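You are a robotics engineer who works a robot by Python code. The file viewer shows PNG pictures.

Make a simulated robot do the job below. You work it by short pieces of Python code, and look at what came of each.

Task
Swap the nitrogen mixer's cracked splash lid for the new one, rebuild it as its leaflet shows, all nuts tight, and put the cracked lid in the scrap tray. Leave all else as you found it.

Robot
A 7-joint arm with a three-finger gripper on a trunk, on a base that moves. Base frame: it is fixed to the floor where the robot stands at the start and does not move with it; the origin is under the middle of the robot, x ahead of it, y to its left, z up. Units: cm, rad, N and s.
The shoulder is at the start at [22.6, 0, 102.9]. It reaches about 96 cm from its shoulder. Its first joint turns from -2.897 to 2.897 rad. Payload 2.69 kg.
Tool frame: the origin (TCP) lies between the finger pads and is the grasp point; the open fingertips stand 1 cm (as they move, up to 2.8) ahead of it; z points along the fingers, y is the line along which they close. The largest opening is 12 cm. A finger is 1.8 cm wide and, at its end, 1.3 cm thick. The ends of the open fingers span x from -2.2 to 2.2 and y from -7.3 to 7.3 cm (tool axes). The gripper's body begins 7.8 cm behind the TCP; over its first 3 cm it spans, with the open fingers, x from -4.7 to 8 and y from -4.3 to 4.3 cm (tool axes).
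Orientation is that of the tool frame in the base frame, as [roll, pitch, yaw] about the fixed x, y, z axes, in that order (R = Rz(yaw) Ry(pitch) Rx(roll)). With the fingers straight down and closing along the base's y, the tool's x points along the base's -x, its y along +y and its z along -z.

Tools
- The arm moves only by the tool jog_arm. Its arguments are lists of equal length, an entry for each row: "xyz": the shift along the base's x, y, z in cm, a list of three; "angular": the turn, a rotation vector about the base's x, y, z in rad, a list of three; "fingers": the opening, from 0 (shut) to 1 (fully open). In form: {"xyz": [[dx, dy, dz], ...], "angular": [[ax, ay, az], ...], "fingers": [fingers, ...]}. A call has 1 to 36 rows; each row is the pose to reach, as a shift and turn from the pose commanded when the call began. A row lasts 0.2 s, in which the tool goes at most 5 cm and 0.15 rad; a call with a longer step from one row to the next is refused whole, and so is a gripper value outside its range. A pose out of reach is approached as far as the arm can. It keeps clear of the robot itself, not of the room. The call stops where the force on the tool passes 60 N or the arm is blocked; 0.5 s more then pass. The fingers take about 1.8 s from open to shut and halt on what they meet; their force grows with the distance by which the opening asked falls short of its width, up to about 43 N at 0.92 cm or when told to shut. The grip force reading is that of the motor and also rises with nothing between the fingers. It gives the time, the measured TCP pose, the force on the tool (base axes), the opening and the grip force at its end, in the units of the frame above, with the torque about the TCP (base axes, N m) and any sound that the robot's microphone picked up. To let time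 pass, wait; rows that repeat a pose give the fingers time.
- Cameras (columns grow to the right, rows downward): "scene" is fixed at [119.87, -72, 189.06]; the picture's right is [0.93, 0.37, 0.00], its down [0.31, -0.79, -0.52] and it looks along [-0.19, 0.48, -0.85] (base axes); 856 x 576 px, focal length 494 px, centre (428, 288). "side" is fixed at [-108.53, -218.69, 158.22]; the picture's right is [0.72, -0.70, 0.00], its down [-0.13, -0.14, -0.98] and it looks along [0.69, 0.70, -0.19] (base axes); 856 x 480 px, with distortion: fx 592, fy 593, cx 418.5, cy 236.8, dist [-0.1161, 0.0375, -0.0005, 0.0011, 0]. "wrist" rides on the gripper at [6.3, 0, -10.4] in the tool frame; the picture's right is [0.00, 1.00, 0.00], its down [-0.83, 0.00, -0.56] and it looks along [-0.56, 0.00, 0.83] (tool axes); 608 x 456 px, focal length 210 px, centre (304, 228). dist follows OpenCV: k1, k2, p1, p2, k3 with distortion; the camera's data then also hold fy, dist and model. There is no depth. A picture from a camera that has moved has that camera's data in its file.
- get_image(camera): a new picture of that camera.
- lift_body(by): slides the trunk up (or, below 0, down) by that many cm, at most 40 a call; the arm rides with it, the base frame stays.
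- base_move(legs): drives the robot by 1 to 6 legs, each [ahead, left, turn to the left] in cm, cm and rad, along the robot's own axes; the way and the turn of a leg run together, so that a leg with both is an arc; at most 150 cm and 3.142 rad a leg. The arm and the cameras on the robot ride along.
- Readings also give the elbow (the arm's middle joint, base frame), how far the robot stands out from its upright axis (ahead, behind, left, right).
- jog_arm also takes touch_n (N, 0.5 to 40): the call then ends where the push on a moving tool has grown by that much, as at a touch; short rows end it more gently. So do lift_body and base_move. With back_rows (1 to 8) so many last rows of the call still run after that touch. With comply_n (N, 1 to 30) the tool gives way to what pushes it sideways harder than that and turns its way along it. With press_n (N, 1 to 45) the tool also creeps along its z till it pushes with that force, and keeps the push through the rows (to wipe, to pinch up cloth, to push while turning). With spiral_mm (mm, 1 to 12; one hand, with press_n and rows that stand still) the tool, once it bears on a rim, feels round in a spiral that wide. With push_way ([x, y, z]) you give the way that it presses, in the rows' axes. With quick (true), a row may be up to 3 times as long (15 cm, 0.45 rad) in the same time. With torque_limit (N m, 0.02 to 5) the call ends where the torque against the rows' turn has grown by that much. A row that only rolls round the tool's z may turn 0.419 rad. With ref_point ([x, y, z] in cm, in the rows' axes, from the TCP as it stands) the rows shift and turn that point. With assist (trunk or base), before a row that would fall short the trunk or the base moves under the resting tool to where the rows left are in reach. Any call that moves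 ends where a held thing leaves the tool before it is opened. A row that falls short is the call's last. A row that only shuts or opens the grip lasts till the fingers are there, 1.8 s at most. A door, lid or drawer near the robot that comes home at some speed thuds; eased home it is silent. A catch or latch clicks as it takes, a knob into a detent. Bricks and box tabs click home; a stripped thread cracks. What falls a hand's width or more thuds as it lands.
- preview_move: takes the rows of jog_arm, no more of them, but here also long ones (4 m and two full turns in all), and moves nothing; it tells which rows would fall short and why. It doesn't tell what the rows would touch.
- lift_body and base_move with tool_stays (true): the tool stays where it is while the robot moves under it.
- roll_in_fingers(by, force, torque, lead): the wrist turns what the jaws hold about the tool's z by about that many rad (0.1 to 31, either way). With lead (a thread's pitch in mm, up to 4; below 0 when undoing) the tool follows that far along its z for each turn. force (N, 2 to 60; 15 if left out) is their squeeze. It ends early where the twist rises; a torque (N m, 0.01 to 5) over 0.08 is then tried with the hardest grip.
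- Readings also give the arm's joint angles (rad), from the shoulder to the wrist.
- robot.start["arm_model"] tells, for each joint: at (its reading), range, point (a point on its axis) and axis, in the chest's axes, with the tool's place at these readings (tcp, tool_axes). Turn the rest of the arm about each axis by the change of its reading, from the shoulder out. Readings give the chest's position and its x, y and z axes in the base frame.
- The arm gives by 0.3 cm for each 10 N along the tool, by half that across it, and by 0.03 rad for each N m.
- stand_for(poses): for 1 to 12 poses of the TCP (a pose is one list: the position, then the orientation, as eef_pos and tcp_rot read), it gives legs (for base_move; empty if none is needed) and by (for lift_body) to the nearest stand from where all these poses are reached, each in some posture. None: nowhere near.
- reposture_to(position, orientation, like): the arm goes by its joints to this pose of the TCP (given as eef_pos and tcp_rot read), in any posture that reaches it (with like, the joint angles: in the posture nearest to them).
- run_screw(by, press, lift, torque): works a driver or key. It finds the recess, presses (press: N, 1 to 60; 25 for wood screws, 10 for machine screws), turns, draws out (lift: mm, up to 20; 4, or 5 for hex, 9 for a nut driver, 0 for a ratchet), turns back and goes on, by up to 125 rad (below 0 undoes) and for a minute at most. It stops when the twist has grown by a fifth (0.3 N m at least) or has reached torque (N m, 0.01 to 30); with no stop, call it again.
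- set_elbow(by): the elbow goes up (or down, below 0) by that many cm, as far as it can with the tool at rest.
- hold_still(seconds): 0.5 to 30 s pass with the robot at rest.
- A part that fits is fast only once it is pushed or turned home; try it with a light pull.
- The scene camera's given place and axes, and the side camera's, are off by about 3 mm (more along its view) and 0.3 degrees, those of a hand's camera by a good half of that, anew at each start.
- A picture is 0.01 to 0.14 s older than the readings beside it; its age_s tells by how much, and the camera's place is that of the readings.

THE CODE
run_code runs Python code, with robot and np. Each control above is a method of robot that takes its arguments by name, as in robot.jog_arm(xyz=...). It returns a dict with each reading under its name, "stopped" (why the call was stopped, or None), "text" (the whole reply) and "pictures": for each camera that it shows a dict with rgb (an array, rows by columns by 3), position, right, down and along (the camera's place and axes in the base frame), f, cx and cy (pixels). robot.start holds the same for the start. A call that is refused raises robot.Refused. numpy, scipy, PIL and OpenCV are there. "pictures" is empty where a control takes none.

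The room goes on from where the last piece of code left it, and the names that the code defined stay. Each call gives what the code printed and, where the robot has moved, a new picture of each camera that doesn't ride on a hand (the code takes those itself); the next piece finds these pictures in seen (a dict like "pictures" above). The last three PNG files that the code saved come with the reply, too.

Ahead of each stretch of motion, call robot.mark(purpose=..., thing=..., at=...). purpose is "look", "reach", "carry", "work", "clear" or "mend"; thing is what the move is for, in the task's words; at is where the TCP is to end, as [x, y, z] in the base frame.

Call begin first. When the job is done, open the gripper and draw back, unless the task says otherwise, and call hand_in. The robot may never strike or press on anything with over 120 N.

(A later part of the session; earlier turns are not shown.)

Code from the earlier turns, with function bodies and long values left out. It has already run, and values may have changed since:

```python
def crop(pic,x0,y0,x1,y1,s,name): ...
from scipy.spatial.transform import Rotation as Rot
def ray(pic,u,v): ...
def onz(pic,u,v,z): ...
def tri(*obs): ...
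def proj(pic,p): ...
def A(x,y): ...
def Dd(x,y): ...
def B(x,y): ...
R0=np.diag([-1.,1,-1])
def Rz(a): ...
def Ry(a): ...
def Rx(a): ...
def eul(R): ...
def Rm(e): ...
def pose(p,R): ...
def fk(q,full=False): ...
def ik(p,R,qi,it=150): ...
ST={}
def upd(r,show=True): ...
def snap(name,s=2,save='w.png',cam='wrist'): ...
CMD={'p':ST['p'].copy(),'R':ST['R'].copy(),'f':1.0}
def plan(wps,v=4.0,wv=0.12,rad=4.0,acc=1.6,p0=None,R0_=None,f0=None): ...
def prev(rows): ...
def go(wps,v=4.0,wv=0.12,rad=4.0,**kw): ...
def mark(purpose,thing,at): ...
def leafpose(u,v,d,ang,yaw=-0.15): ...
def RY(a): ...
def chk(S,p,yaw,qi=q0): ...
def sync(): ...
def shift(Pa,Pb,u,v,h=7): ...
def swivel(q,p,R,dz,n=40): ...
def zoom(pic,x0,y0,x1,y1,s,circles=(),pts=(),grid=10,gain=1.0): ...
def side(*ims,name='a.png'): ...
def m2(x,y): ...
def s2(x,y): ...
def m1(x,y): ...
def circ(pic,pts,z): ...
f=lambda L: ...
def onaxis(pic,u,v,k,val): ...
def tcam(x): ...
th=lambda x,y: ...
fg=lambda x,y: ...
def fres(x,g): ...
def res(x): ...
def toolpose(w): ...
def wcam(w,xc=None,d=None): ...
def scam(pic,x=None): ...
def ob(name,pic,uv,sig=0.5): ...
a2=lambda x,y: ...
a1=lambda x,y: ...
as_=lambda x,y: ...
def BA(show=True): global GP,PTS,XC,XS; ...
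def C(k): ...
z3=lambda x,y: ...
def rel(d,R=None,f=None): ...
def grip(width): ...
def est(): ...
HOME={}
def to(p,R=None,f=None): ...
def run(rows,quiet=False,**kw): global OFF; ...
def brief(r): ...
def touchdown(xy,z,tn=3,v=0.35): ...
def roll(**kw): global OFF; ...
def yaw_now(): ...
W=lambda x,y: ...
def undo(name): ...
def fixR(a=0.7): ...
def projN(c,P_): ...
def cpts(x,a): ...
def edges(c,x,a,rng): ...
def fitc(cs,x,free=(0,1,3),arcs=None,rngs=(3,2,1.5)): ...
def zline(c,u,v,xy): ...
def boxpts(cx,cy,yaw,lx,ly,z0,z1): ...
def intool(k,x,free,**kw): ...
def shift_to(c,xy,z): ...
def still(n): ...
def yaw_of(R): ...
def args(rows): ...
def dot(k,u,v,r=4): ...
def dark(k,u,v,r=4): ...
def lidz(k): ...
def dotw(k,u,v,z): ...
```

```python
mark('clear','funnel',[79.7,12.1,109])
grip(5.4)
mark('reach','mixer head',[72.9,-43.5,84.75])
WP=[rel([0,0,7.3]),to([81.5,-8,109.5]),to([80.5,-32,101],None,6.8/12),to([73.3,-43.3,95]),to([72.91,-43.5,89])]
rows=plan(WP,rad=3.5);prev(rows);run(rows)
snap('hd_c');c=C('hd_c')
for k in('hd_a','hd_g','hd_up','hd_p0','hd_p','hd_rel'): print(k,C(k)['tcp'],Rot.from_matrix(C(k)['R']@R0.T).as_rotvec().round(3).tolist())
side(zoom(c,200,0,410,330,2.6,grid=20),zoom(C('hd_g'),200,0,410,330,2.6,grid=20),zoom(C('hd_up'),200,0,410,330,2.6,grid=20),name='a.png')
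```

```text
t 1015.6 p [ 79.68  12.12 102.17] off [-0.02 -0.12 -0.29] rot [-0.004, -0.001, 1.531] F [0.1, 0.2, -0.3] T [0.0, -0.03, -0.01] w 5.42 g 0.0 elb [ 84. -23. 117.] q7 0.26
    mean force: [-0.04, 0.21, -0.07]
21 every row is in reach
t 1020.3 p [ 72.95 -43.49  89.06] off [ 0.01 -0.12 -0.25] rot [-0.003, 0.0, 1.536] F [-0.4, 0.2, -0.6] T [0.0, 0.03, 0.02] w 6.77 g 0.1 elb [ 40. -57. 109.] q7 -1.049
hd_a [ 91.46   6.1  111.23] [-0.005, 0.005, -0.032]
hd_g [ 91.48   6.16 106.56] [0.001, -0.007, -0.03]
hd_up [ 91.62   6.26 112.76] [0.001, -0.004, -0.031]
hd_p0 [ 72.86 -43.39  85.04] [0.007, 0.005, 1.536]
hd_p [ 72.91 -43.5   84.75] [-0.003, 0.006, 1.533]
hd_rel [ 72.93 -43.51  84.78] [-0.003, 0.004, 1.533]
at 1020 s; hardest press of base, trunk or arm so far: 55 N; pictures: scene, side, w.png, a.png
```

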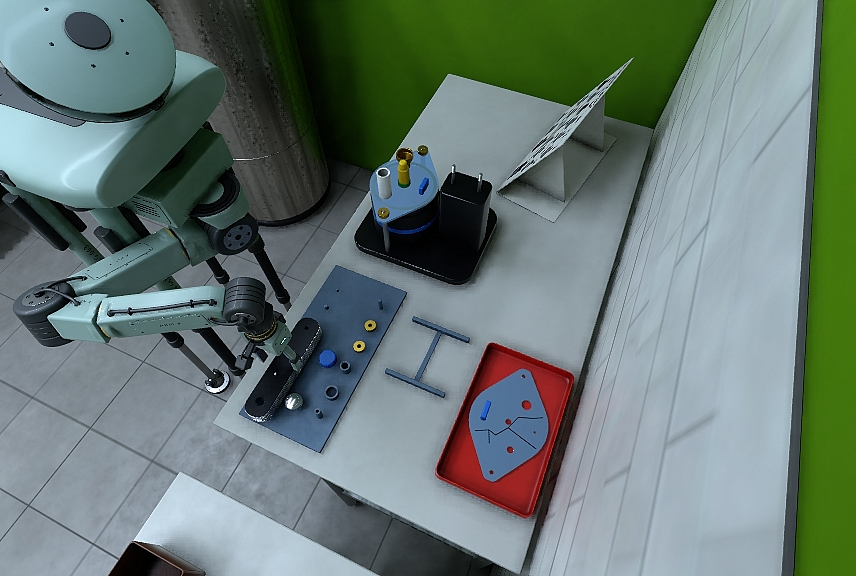

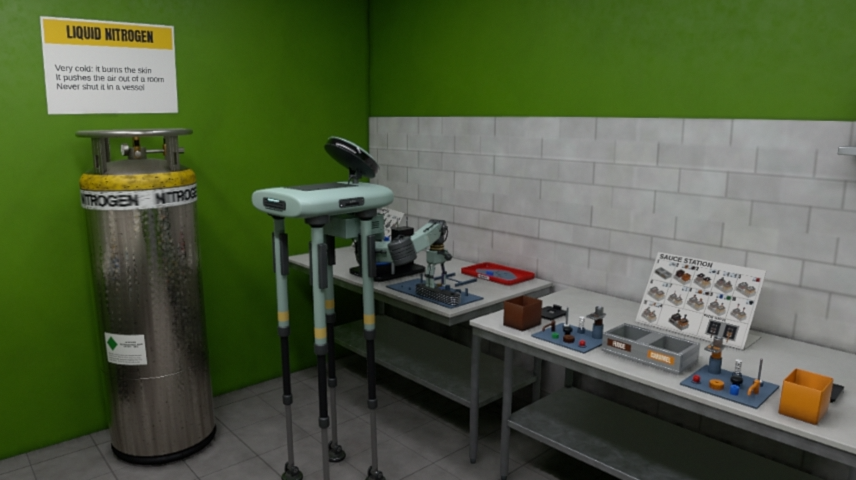

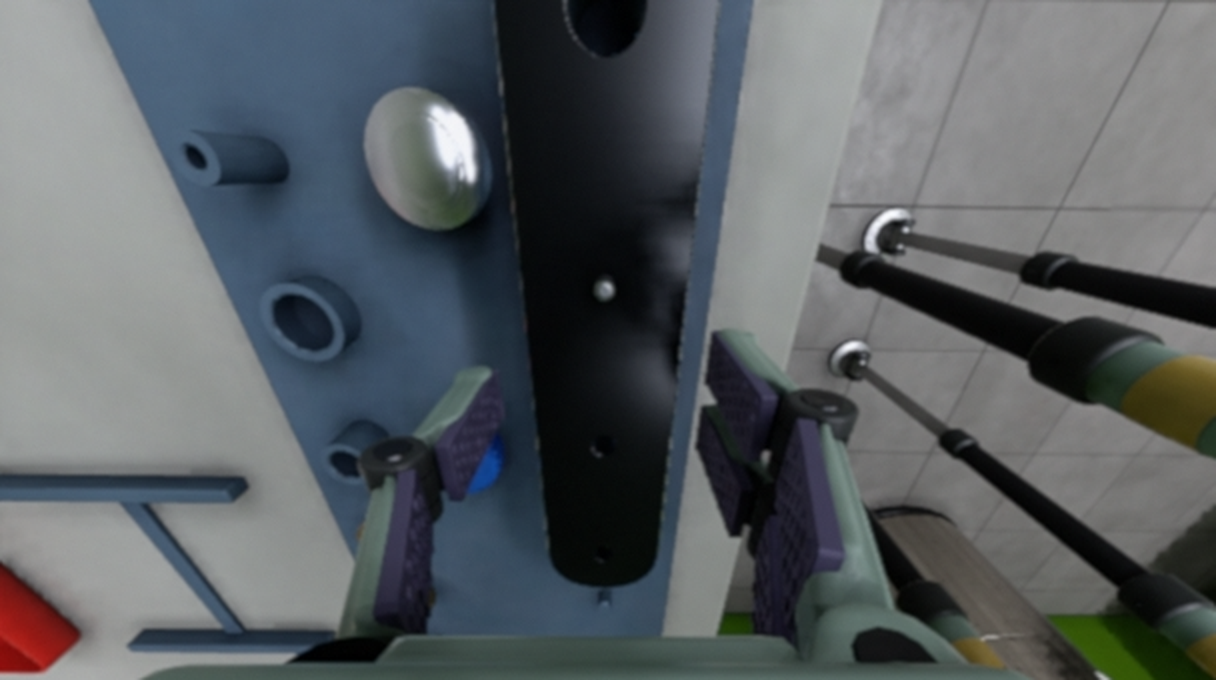

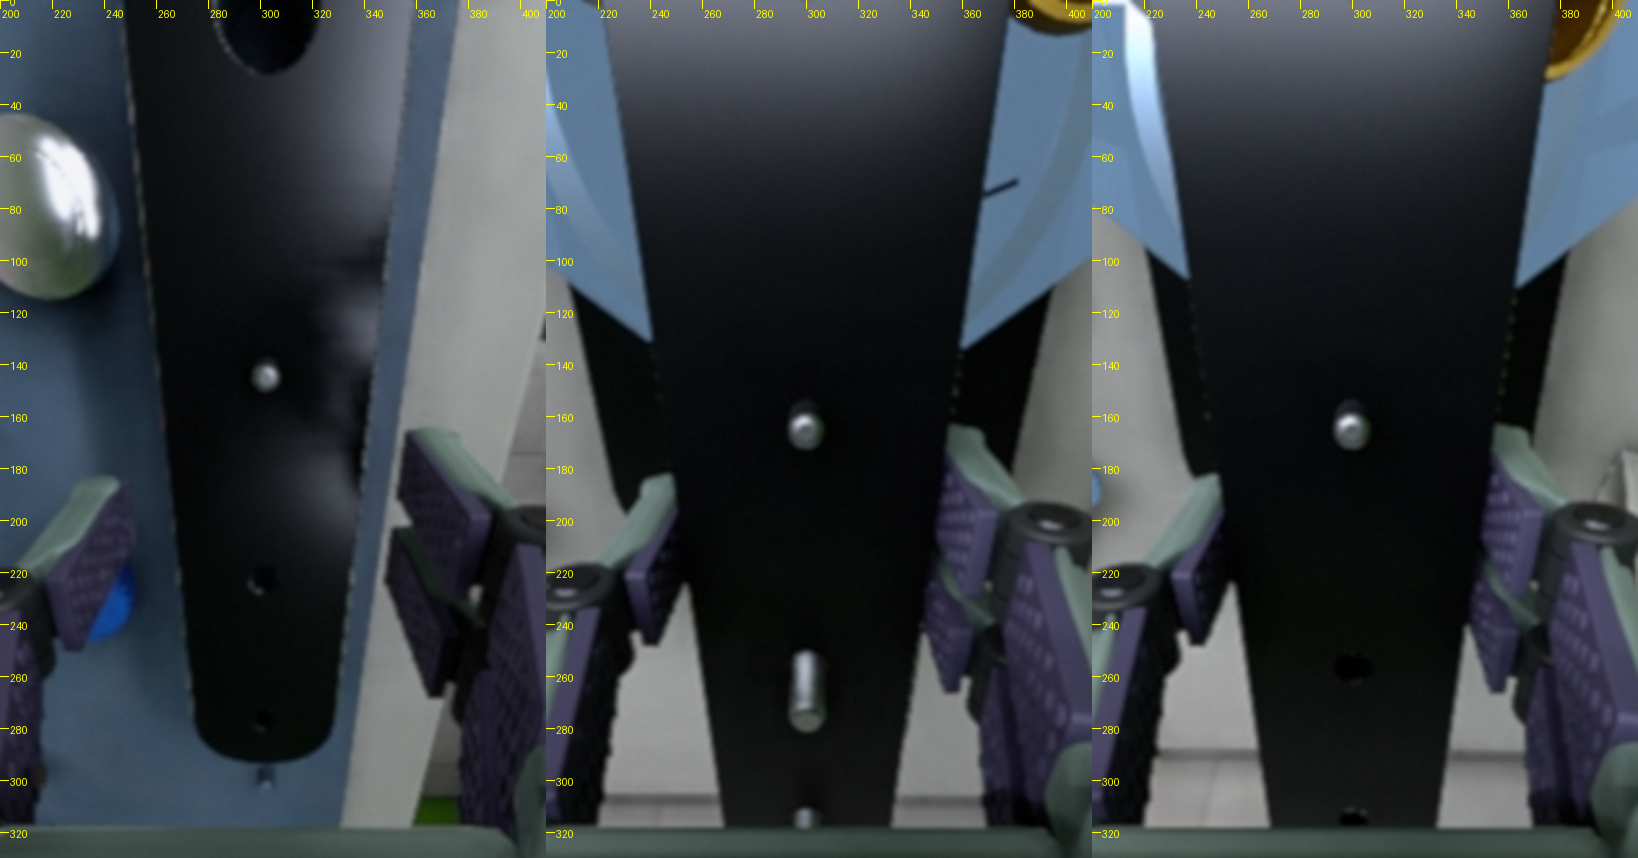

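```python
cp=C('hd_p');zp=84.75+1.35
o=onz(cp,300,165.2,zp)-cp['tcp'];t=onz(c,302.2,144.3,zp)-o;print(o,t)
e1=[onz(c,248,10,84.6),onz(c,273,260,84.6)];e2=[onz(c,358,10,84.6),onz(c,331,260,84.6)]
m=[(a+b)/2 for a,b in zip(e1,e2)];print(m,np.arctan2(m[1][1]-m[0][1],m[1][0]-m[0][0]))
go([(shift_to(c,t[:2],84.75),None,None)],v=1.2,touch_n=6)
grip(0)
snap('hd_g2')
side(zoom(C('hd_g2'),270,140,330,200,12),zoom(C('hd_g'),270,140,330,200,12),name='a.png')
```

```text
[-0.11 -3.34  1.35] [ 72.89 -43.43  84.75]
[array([ 72.55, -52.87,  84.6 ]), array([ 73.16, -35.99,  84.6 ])] 1.5346409058293113
t 1022.6 p [ 72.85 -43.5   84.76] off [ 0.   -0.14 -0.24] rot [-0.003, 0.0, 1.536] F [-0.1, 0.1, 0.9] T [0.03, -0.04, 0.01] w 6.77 g 0.0 elb [ 39. -58. 107.] q7 -1.035
t 1023.6 p [ 72.85 -43.5   84.73] off [-0.   -0.15 -0.24] rot [-0.003, 0.0, 1.536] F [-0.4, -0.6, -0.3] T [0.0, 0.06, 0.02] w 5.58 g 42.4 elb [ 40. -58. 107.] q7 -1.035
    mean force: [0.42, -0.02, 0.06]
at 1024 s; hardest press of base, trunk or arm so far: 55 N; pictures: scene, side, w.png, a.png
```

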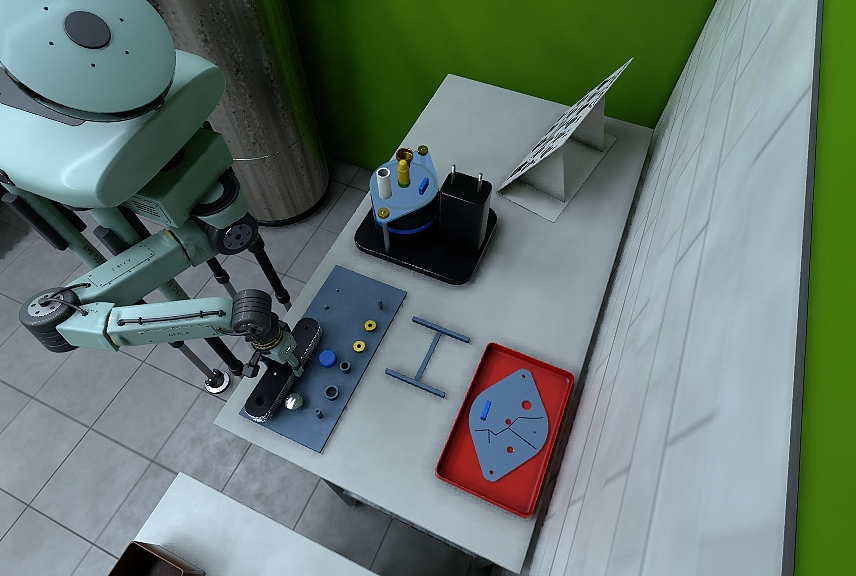

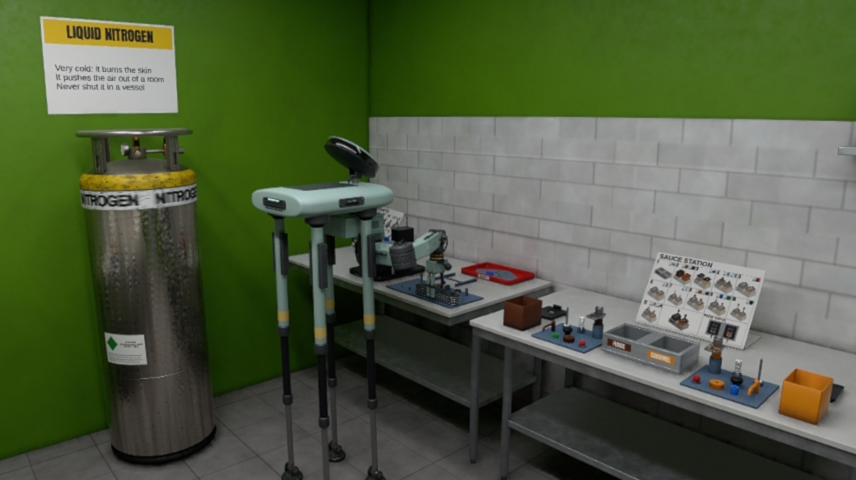

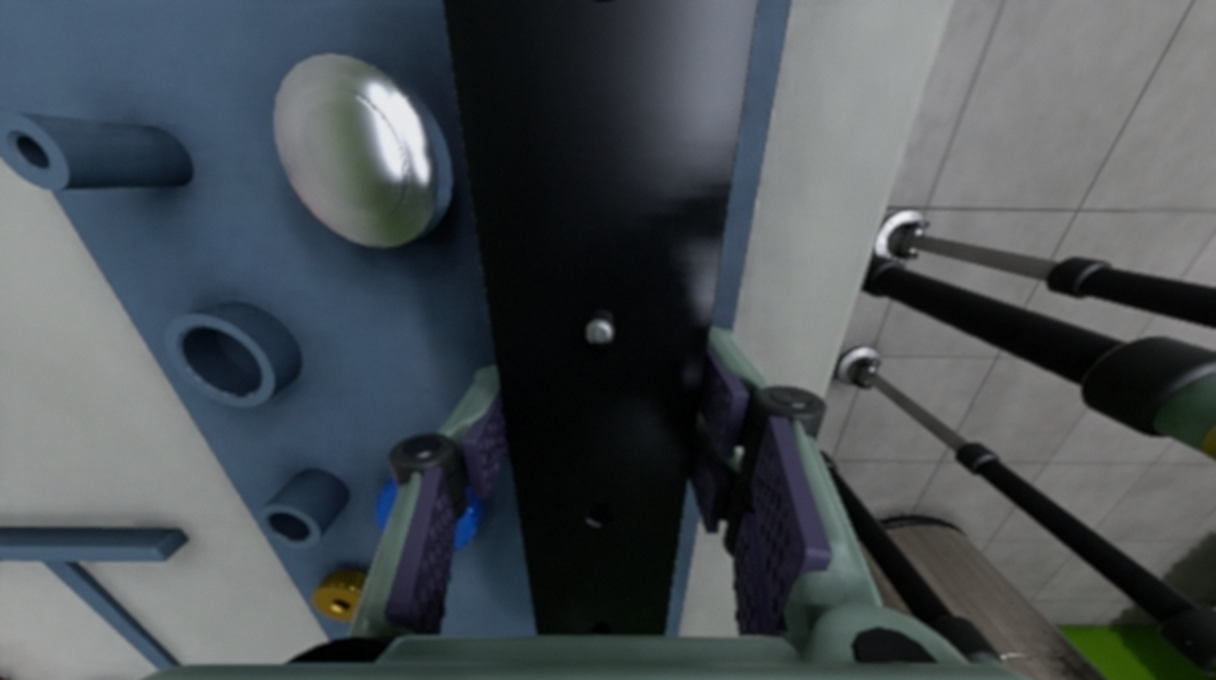

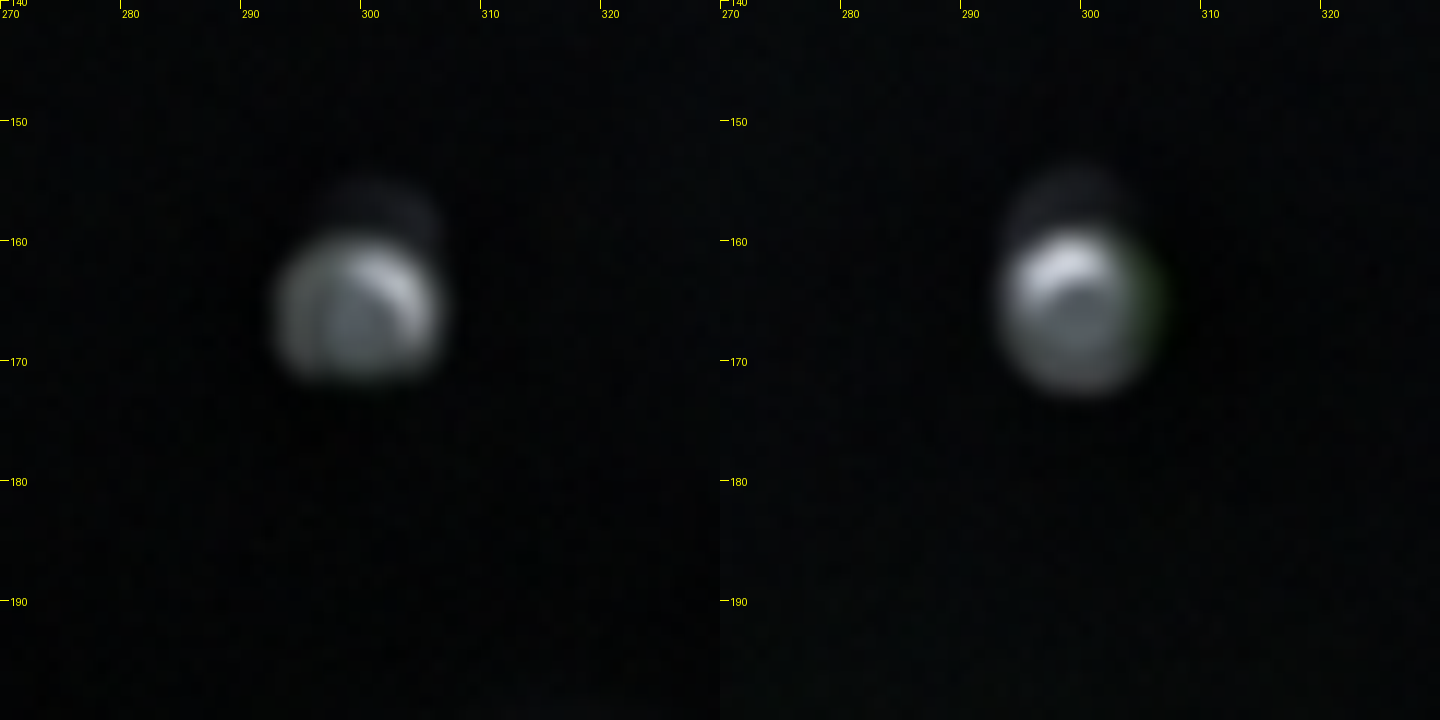

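```python
mark('carry','mixer head',[91.5,6.16,106.56])
RH=RY(-0.030)
print(HOME['head'])
WP=[rel([0,0,9]),to([83,-33,103],RY(0.9)),to([90.5,-17,112.5],RY(0.1)),to([91.5,-6,113.35],RH),to([91.5,6.16,113.35],RH)]
rows=plan(WP,v=3.5,rad=5);prev(rows)
for i,(p,R,f) in enumerate(rows):
    if i%2==0: print(i,p.round(1),round(yaw_of(R),2))
```

```text
(array([ 91.48,   6.16, 106.56]), array([[-1.  ,  0.03,  0.01],
       [ 0.03,  1.  ,  0.  ],
       [-0.01,  0.  , -1.  ]]))
24 every row is in reach
0 [ 72.9 -43.3  85.7] 1.54
2 [ 72.9 -43.3  90.9] 1.54
4 [ 75.  -41.1  95.9] 1.4
6 [ 78.8 -37.2  99.4] 1.17
8 [ 82.3 -33.2 102.7] 0.93
10 [ 84.9 -28.7 105.7] 0.69
12 [ 87.2 -24.  108.5] 0.46
14 [ 89.4 -19.2 111.3] 0.22
16 [ 90.8 -13.4 113. ] 0.06
18 [ 91.4  -6.6 113.5] -0.02
20 [ 91.5   0.3 113.6] -0.03
22 [ 91.5   5.6 113.6] -0.03
at 1024 s; hardest press of base, trunk or arm so far: 55 N; pictures: scene, side
```

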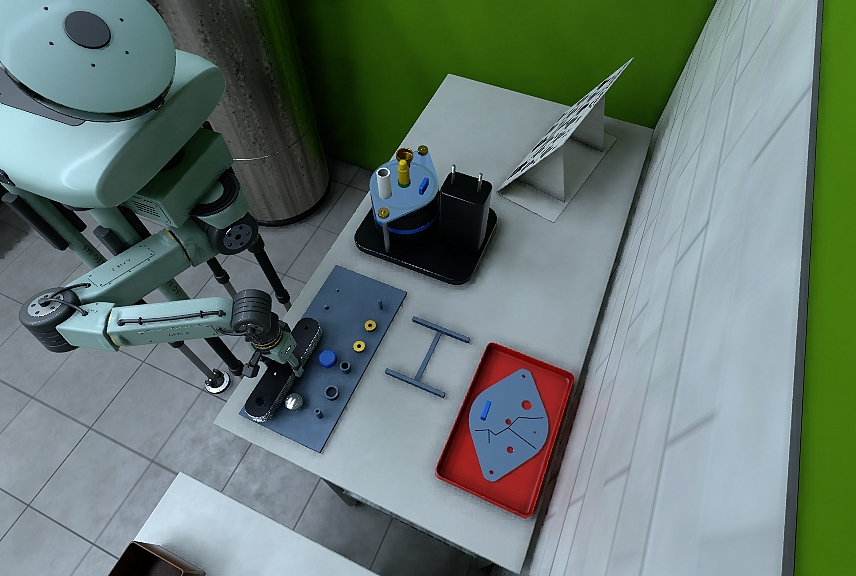

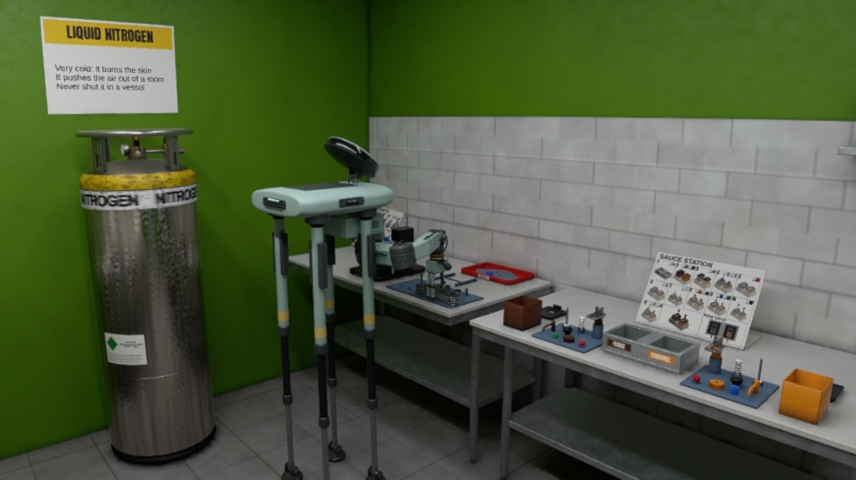

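```python
run(rows)
snap('hd_d');c=C('hd_d')
side(zoom(c,0,0,608,330,2.5,grid=20),name='a.png')
side(zoom(C('hd_up'),0,0,608,330,2.5,grid=20),name='b.png')
side(zoom(C('hd_g'),0,0,608,330,2.5,grid=20),name='c.png')
```

```text
t 1029.0 p [ 91.52   6.17 113.11] off [-0.   -0.15 -0.24] rot [-0.004, 0.001, -0.034] F [-0.1, 0.2, -7.9] T [-0.01, -0.01, 0.03] w 5.58 g 41.9 elb [ 81. -25. 122.] q7 1.375
at 1029 s; hardest press of base, trunk or arm so far: 55 N; pictures: scene, side, a.png, b.png, c.png
```

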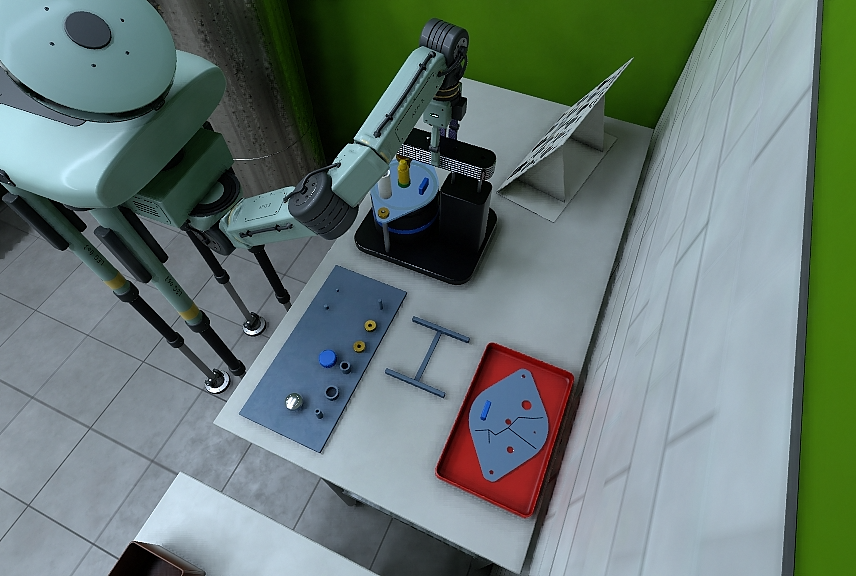

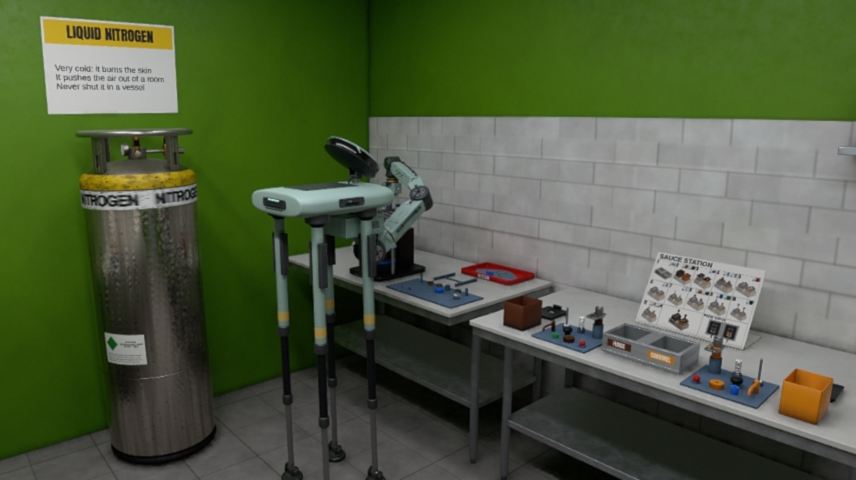

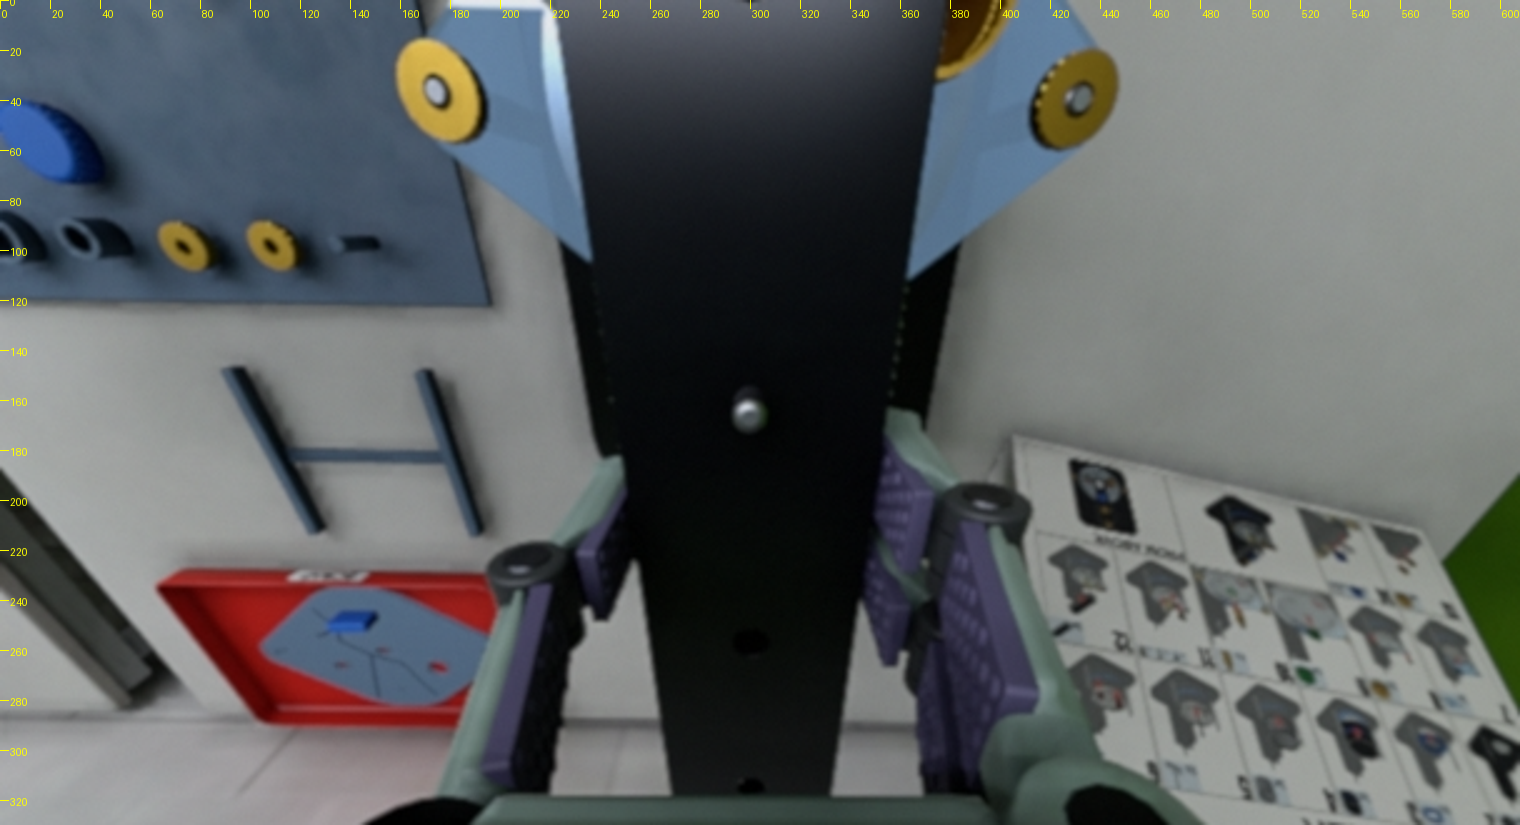

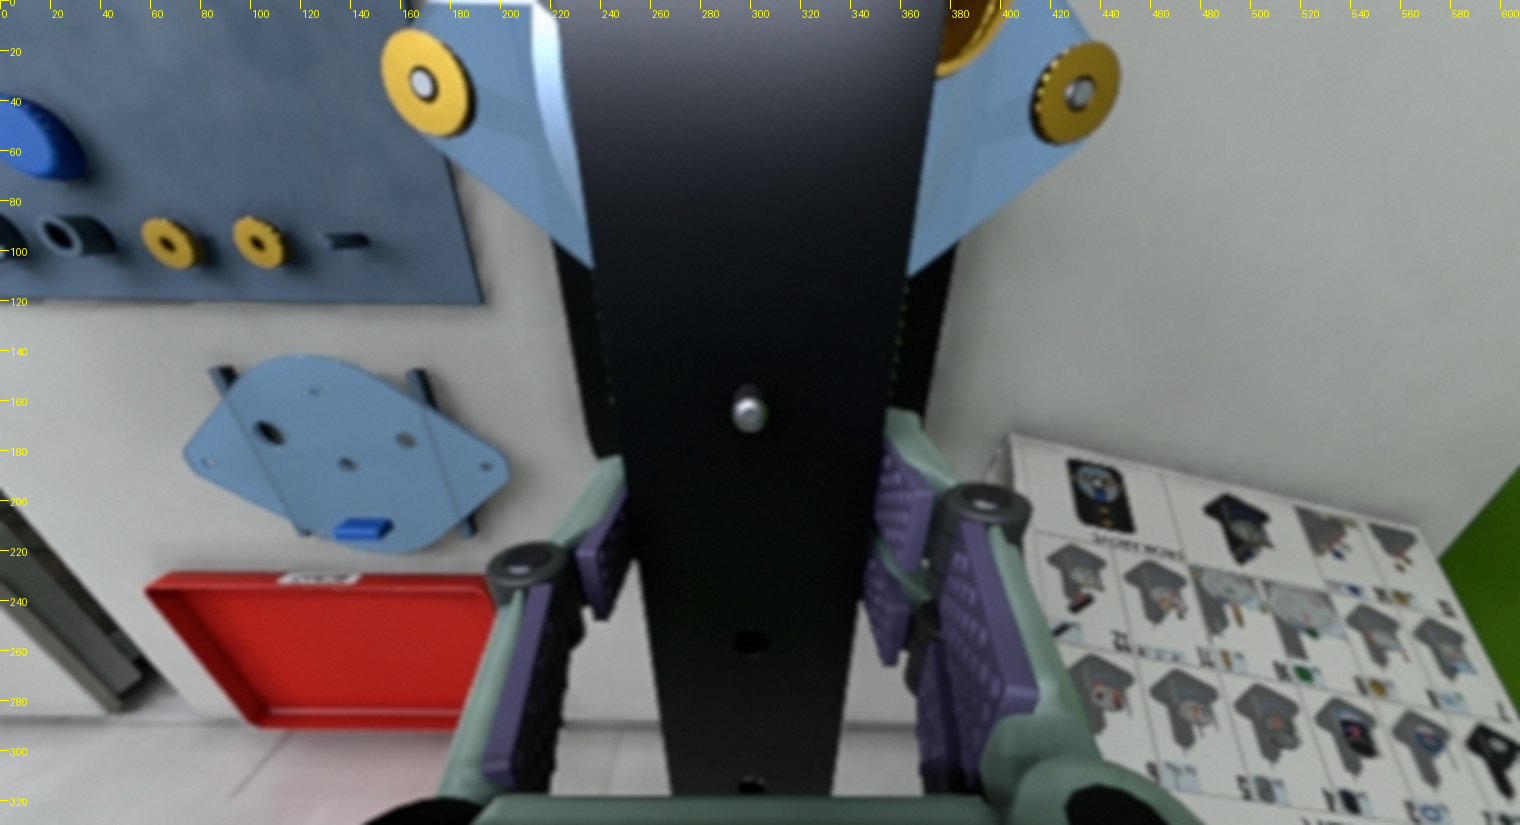

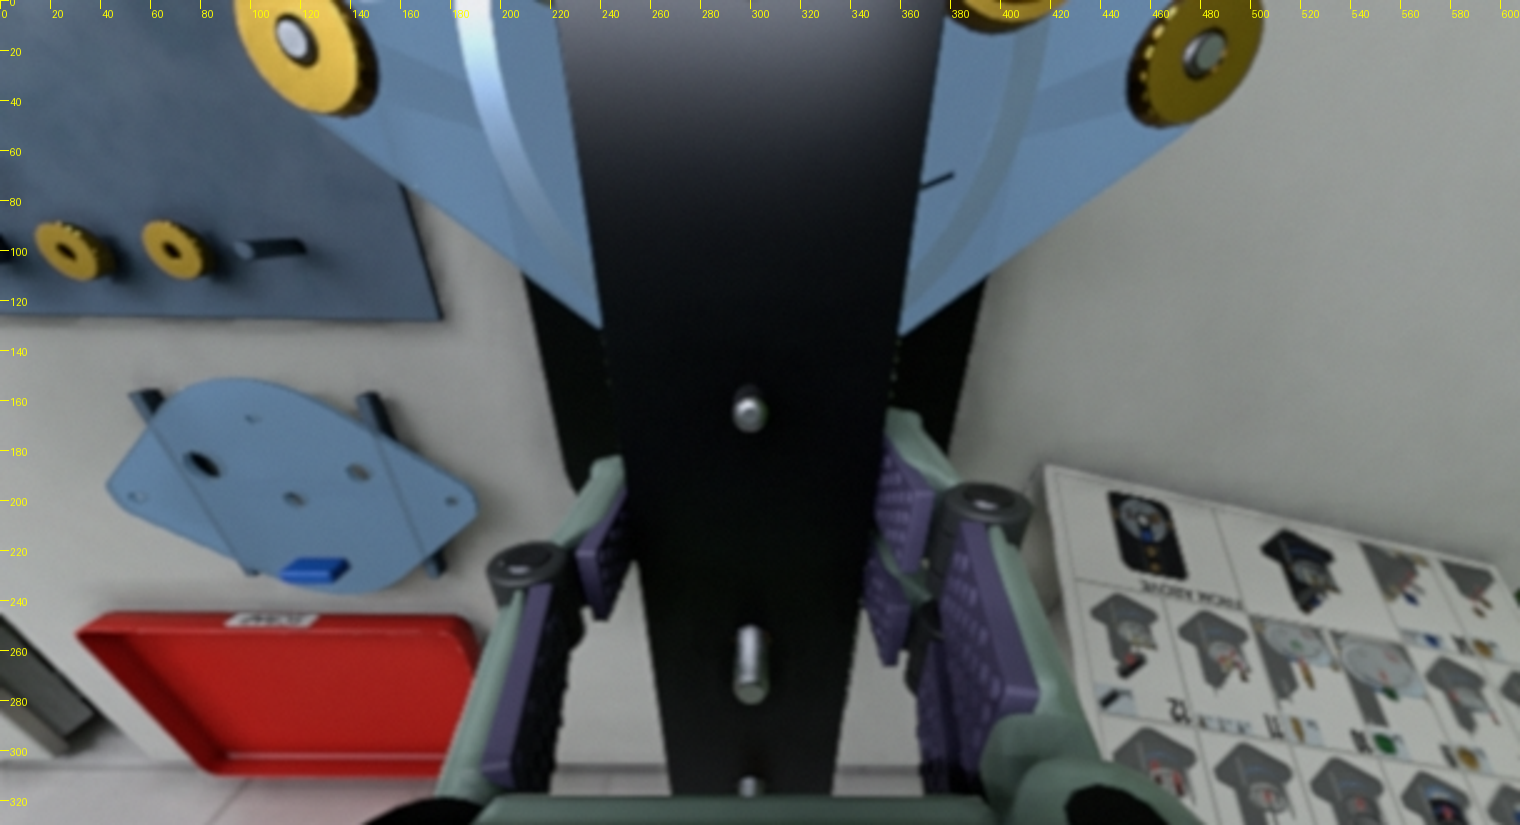

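```python
for k in('hd_g','hd_up','hd_d'):
    cc=C(k)
    a=fitc(cc,(81.38,-4.88,98.55,0.31),(0,1))[0];b=fitc(cc,(82.18,18.05,98.55,0.31),(0,1))[0]
    a2=fitc(cc,(a[0],a[1],98.35,1.36),(0,1),arcs=[(-70,70)] if k=='hd_g' else [(130,330)])[0];b2=fitc(cc,(b[0],b[1],98.35,1.36),(0,1),arcs=[(-70,70)] if k=='hd_g' else [(30,230)])[0]
    R=cc['R'];bot=cc['tcp']+R@np.array([0,0,4.1]);yw=yaw_of(R)
    for (u,v) in((a,b),(a2,b2)):
        mid=(u+v)/2;ym=-np.arctan2(v[0]-u[0],v[1]-u[1])
        print(k,'len',np.linalg.norm(v[:2]-u[:2]).round(2),'tcp-mid',(cc['tcp']-mid)[:2],'bot-mid',(bot-mid)[:2],'dyaw',round(yw-ym,4),Rot.from_matrix(R@R0.T).as_rotvec().round(4).tolist())
```

```text
Traceback (most recent call last):
  File "code142", line 8, in <module>
    print(k,'len',np.linalg.norm(v[:2]-u[:2]).round(2),'tcp-mid',(cc['tcp']-mid)[:2],'bot-mid',(bot-mid)[:2],'dyaw',round(yw-ym,4),Rot.from_matrix(R@R0.T).as_rotvec().round(4).tolist())
                                                                  ~~~~~~~~~^~~~
ValueError: operands could not be broadcast together with shapes (3,) (4,)
at 1029 s; hardest press of base, trunk or arm so far: 55 N; pictures: none, as the robot has not moved
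```

```python
def hdrel(k,low=False):
    cc=C(k)
    a=fitc(cc,(81.38,-4.88,98.55,0.31),(0,1))[0][:3];b=fitc(cc,(82.18,18.05,98.55,0.31),(0,1))[0][:3]
    a2=fitc(cc,(a[0],a[1],98.35,1.36),(0,1),arcs=[(-110,0)] if low else [(130,330)])[0][:3];b2=fitc(cc,(b[0],b[1],98.35,1.36),(0,1),arcs=[(0,110)] if low else [(30,230)])[0][:3]
    R=cc['R'];bot=cc['tcp']+R@np.array([0,0,4.1]);yw=yaw_of(R)
    for (u,v) in((a,b),(a2,b2)):
        mid=(u+v)/2;ym=-np.arctan2(v[0]-u[0],v[1]-u[1])
        print(k,'len',np.linalg.norm(v[:2]-u[:2]).round(2),'tcp-mid',(cc['tcp']-mid)[:2],'bot-mid',(bot-mid)[:2],'dyaw',round(yw-ym,4),Rot.from_matrix(R@R0.T).as_rotvec().round(4).tolist())
hdrel('hd_g',True);hdrel('hd_up');hdrel('hd_d')
# far marks for the tilt
for k,pts in(('hd_up',[(193.6,121.6),(404,173.2),(58.4,236.4)]),('hd_d',[(196.4,122.4),(405.2,174),(62.4,234.4)])):
    print(k,[onz(C(k),*p,z)[:2] for p,z in zip(pts,(80.65,80.2,82.6))])
```

```text
hd_g len 23.13 tcp-mid [ 9.69 -0.3 ] bot-mid [ 9.72 -0.3 ] dyaw 0.0021 [0.001, -0.0067, -0.0305]
hd_g len 23.16 tcp-mid [ 9.68 -0.26] bot-mid [ 9.71 -0.25] dyaw 0.0024 [0.001, -0.0067, -0.0305]
hd_up len 23.08 tcp-mid [ 9.83 -0.27] bot-mid [ 9.85 -0.26] dyaw 0.0022 [0.0011, -0.0041, -0.0308]
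hd_up len 23.09 tcp-mid [ 9.83 -0.22] bot-mid [ 9.85 -0.22] dyaw 0.0038 [0.0011, -0.0041, -0.0308]
hd_d len 23.05 tcp-mid [ 9.76 -0.39] bot-mid [ 9.76 -0.41] dyaw 0.0018 [-0.004, 0.0004, -0.0333]
hd_d len 23.07 tcp-mid [ 9.77 -0.35] bot-mid [ 9.76 -0.37] dyaw 0.0031 [-0.004, 0.0004, -0.0333]
hd_up [array([ 90.38, -13.53]), array([101.17,  27.39]), array([113.94, -52.81])]
hd_d [array([ 90.28, -13.52]), array([101.23,  27.51]), array([113.36, -52.53])]
at 1029 s; hardest press of base, trunk or arm so far: 55 N; pictures: none, as the robot has not moved
```

```python
Rn=Rot.from_rotvec([0.003,-0.003,0]).as_matrix()@CMD['R']
r=go([rel([0.02,0.12,-0.2],Rn),rel([0.02,0.12,-7.2])],v=0.35,rad=0.1,touch_n=5)
snap('hd_e');hdrel('hd_e',ST['pm'][2]<109)
```

```text
t 1033.7 p [ 91.61   6.28 107.22] off [-0.   -0.15 -0.24] rot [-0.0, 0.007, -0.032] F [-2.1, -0.5, -8.3] T [-0.01, 0.03, -0.05] w 5.58 g 42.1 elb [ 83. -27. 120.] q7 1.428
    stopped in row 21: the force on the tool changed by as much as was asked; the commanded pose now lies on the row's line, as far along as the tool got
hd_e len 23.16 tcp-mid [ 9.84 -0.25] bot-mid [ 9.81 -0.25] dyaw 0.0006 [-0.0006, 0.007, -0.0327]
hd_e len 23.16 tcp-mid [ 9.83 -0.2 ] bot-mid [ 9.8  -0.21] dyaw 0.0003 [-0.0006, 0.007, -0.0327]
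at 1034 s; hardest press of base, trunk or arm so far: 55 N; pictures: scene, side, w.png
```

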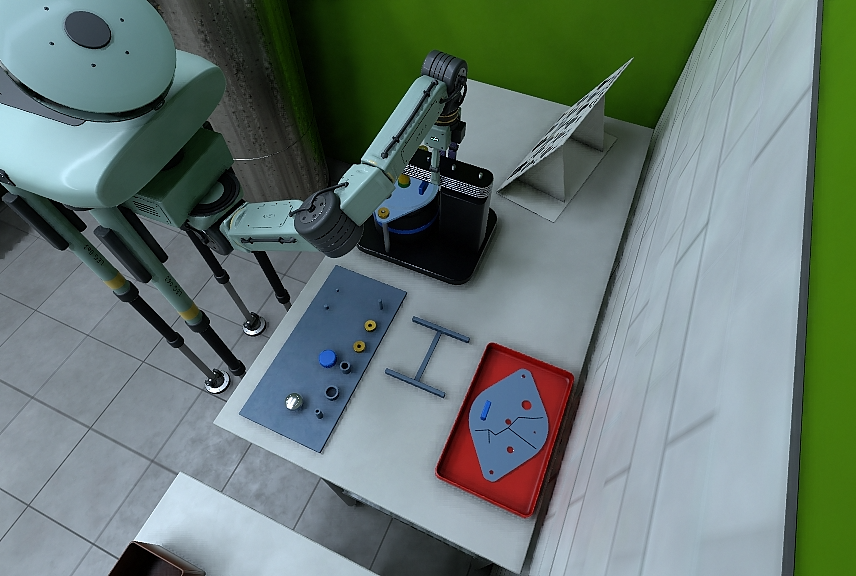

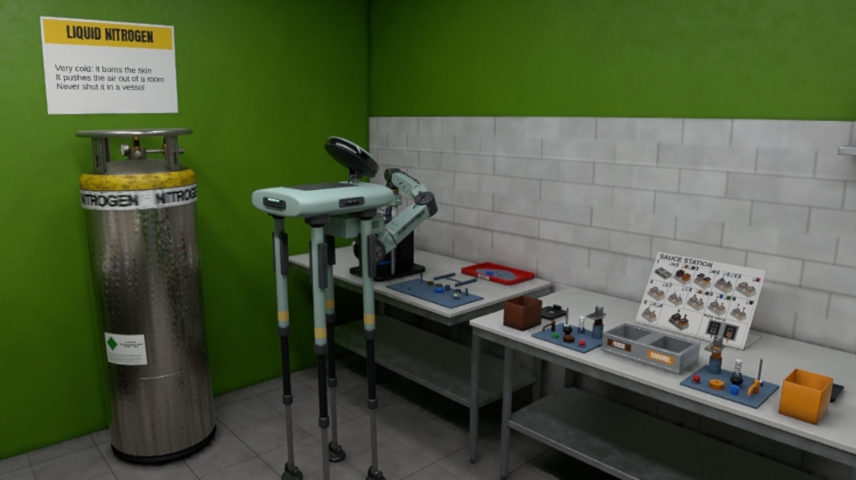

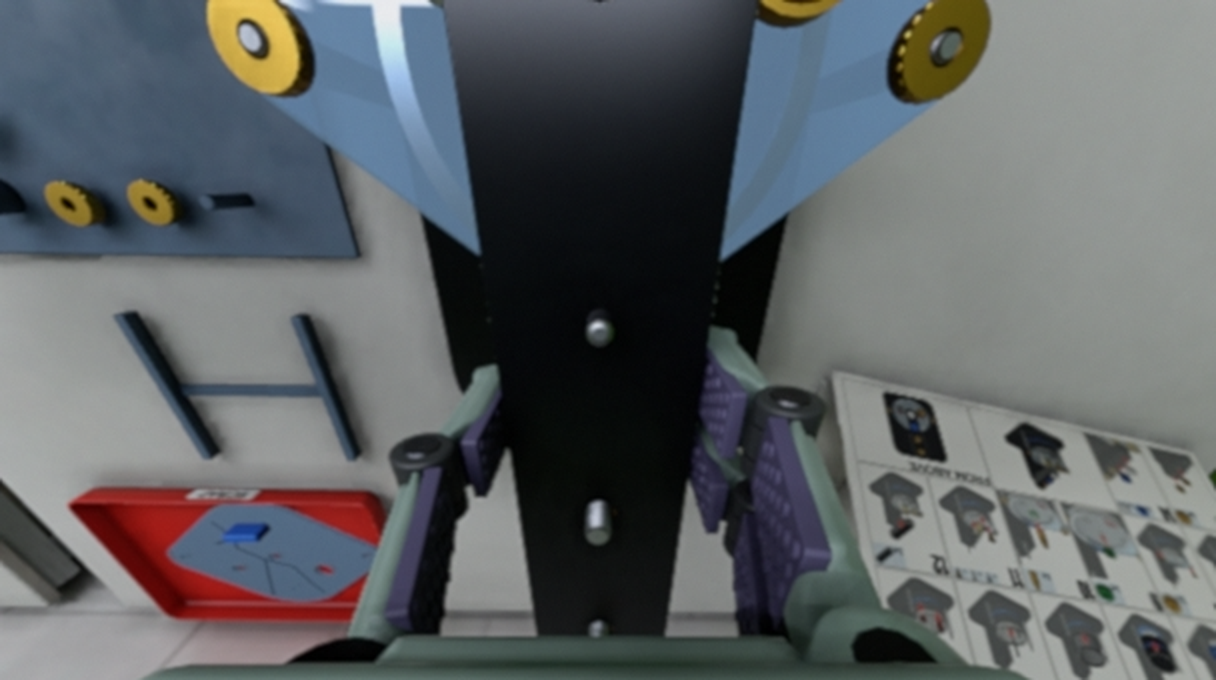

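```python
r=go([rel([-0.09,-0.02,0.0]),rel([-0.09,-0.02,-1.3])],v=0.2,rad=0.05,touch_n=10)
snap('hd_f');hdrel('hd_f',True)
side(zoom(C('hd_f'),260,140,340,320,5),zoom(C('hd_g'),260,140,340,320,5),name='a.png')
```

```text
t 1035.9 p [ 91.56   6.27 106.53] off [-0.   -0.15 -0.24] rot [-0.002, 0.001, -0.032] F [-0.4, 0.1, -4.3] T [-0.01, -0.02, 0.01] w 5.58 g 41.9 elb [ 83. -27. 120.] q7 1.436
    stopped in row 9: the force on the tool changed by as much as was asked; the commanded pose now lies on the row's line, as far along as the tool got
hd_f len 23.09 tcp-mid [ 9.74 -0.25] bot-mid [ 9.74 -0.26] dyaw 0.0014 [-0.0012, 0.0008, -0.0324]
hd_f len 23.08 tcp-mid [ 9.74 -0.21] bot-mid [ 9.73 -0.21] dyaw 0.0017 [-0.0012, 0.0008, -0.0324]
at 1036 s; hardest press of base, trunk or arm so far: 55 N; pictures: scene, side, w.png, a.png
```

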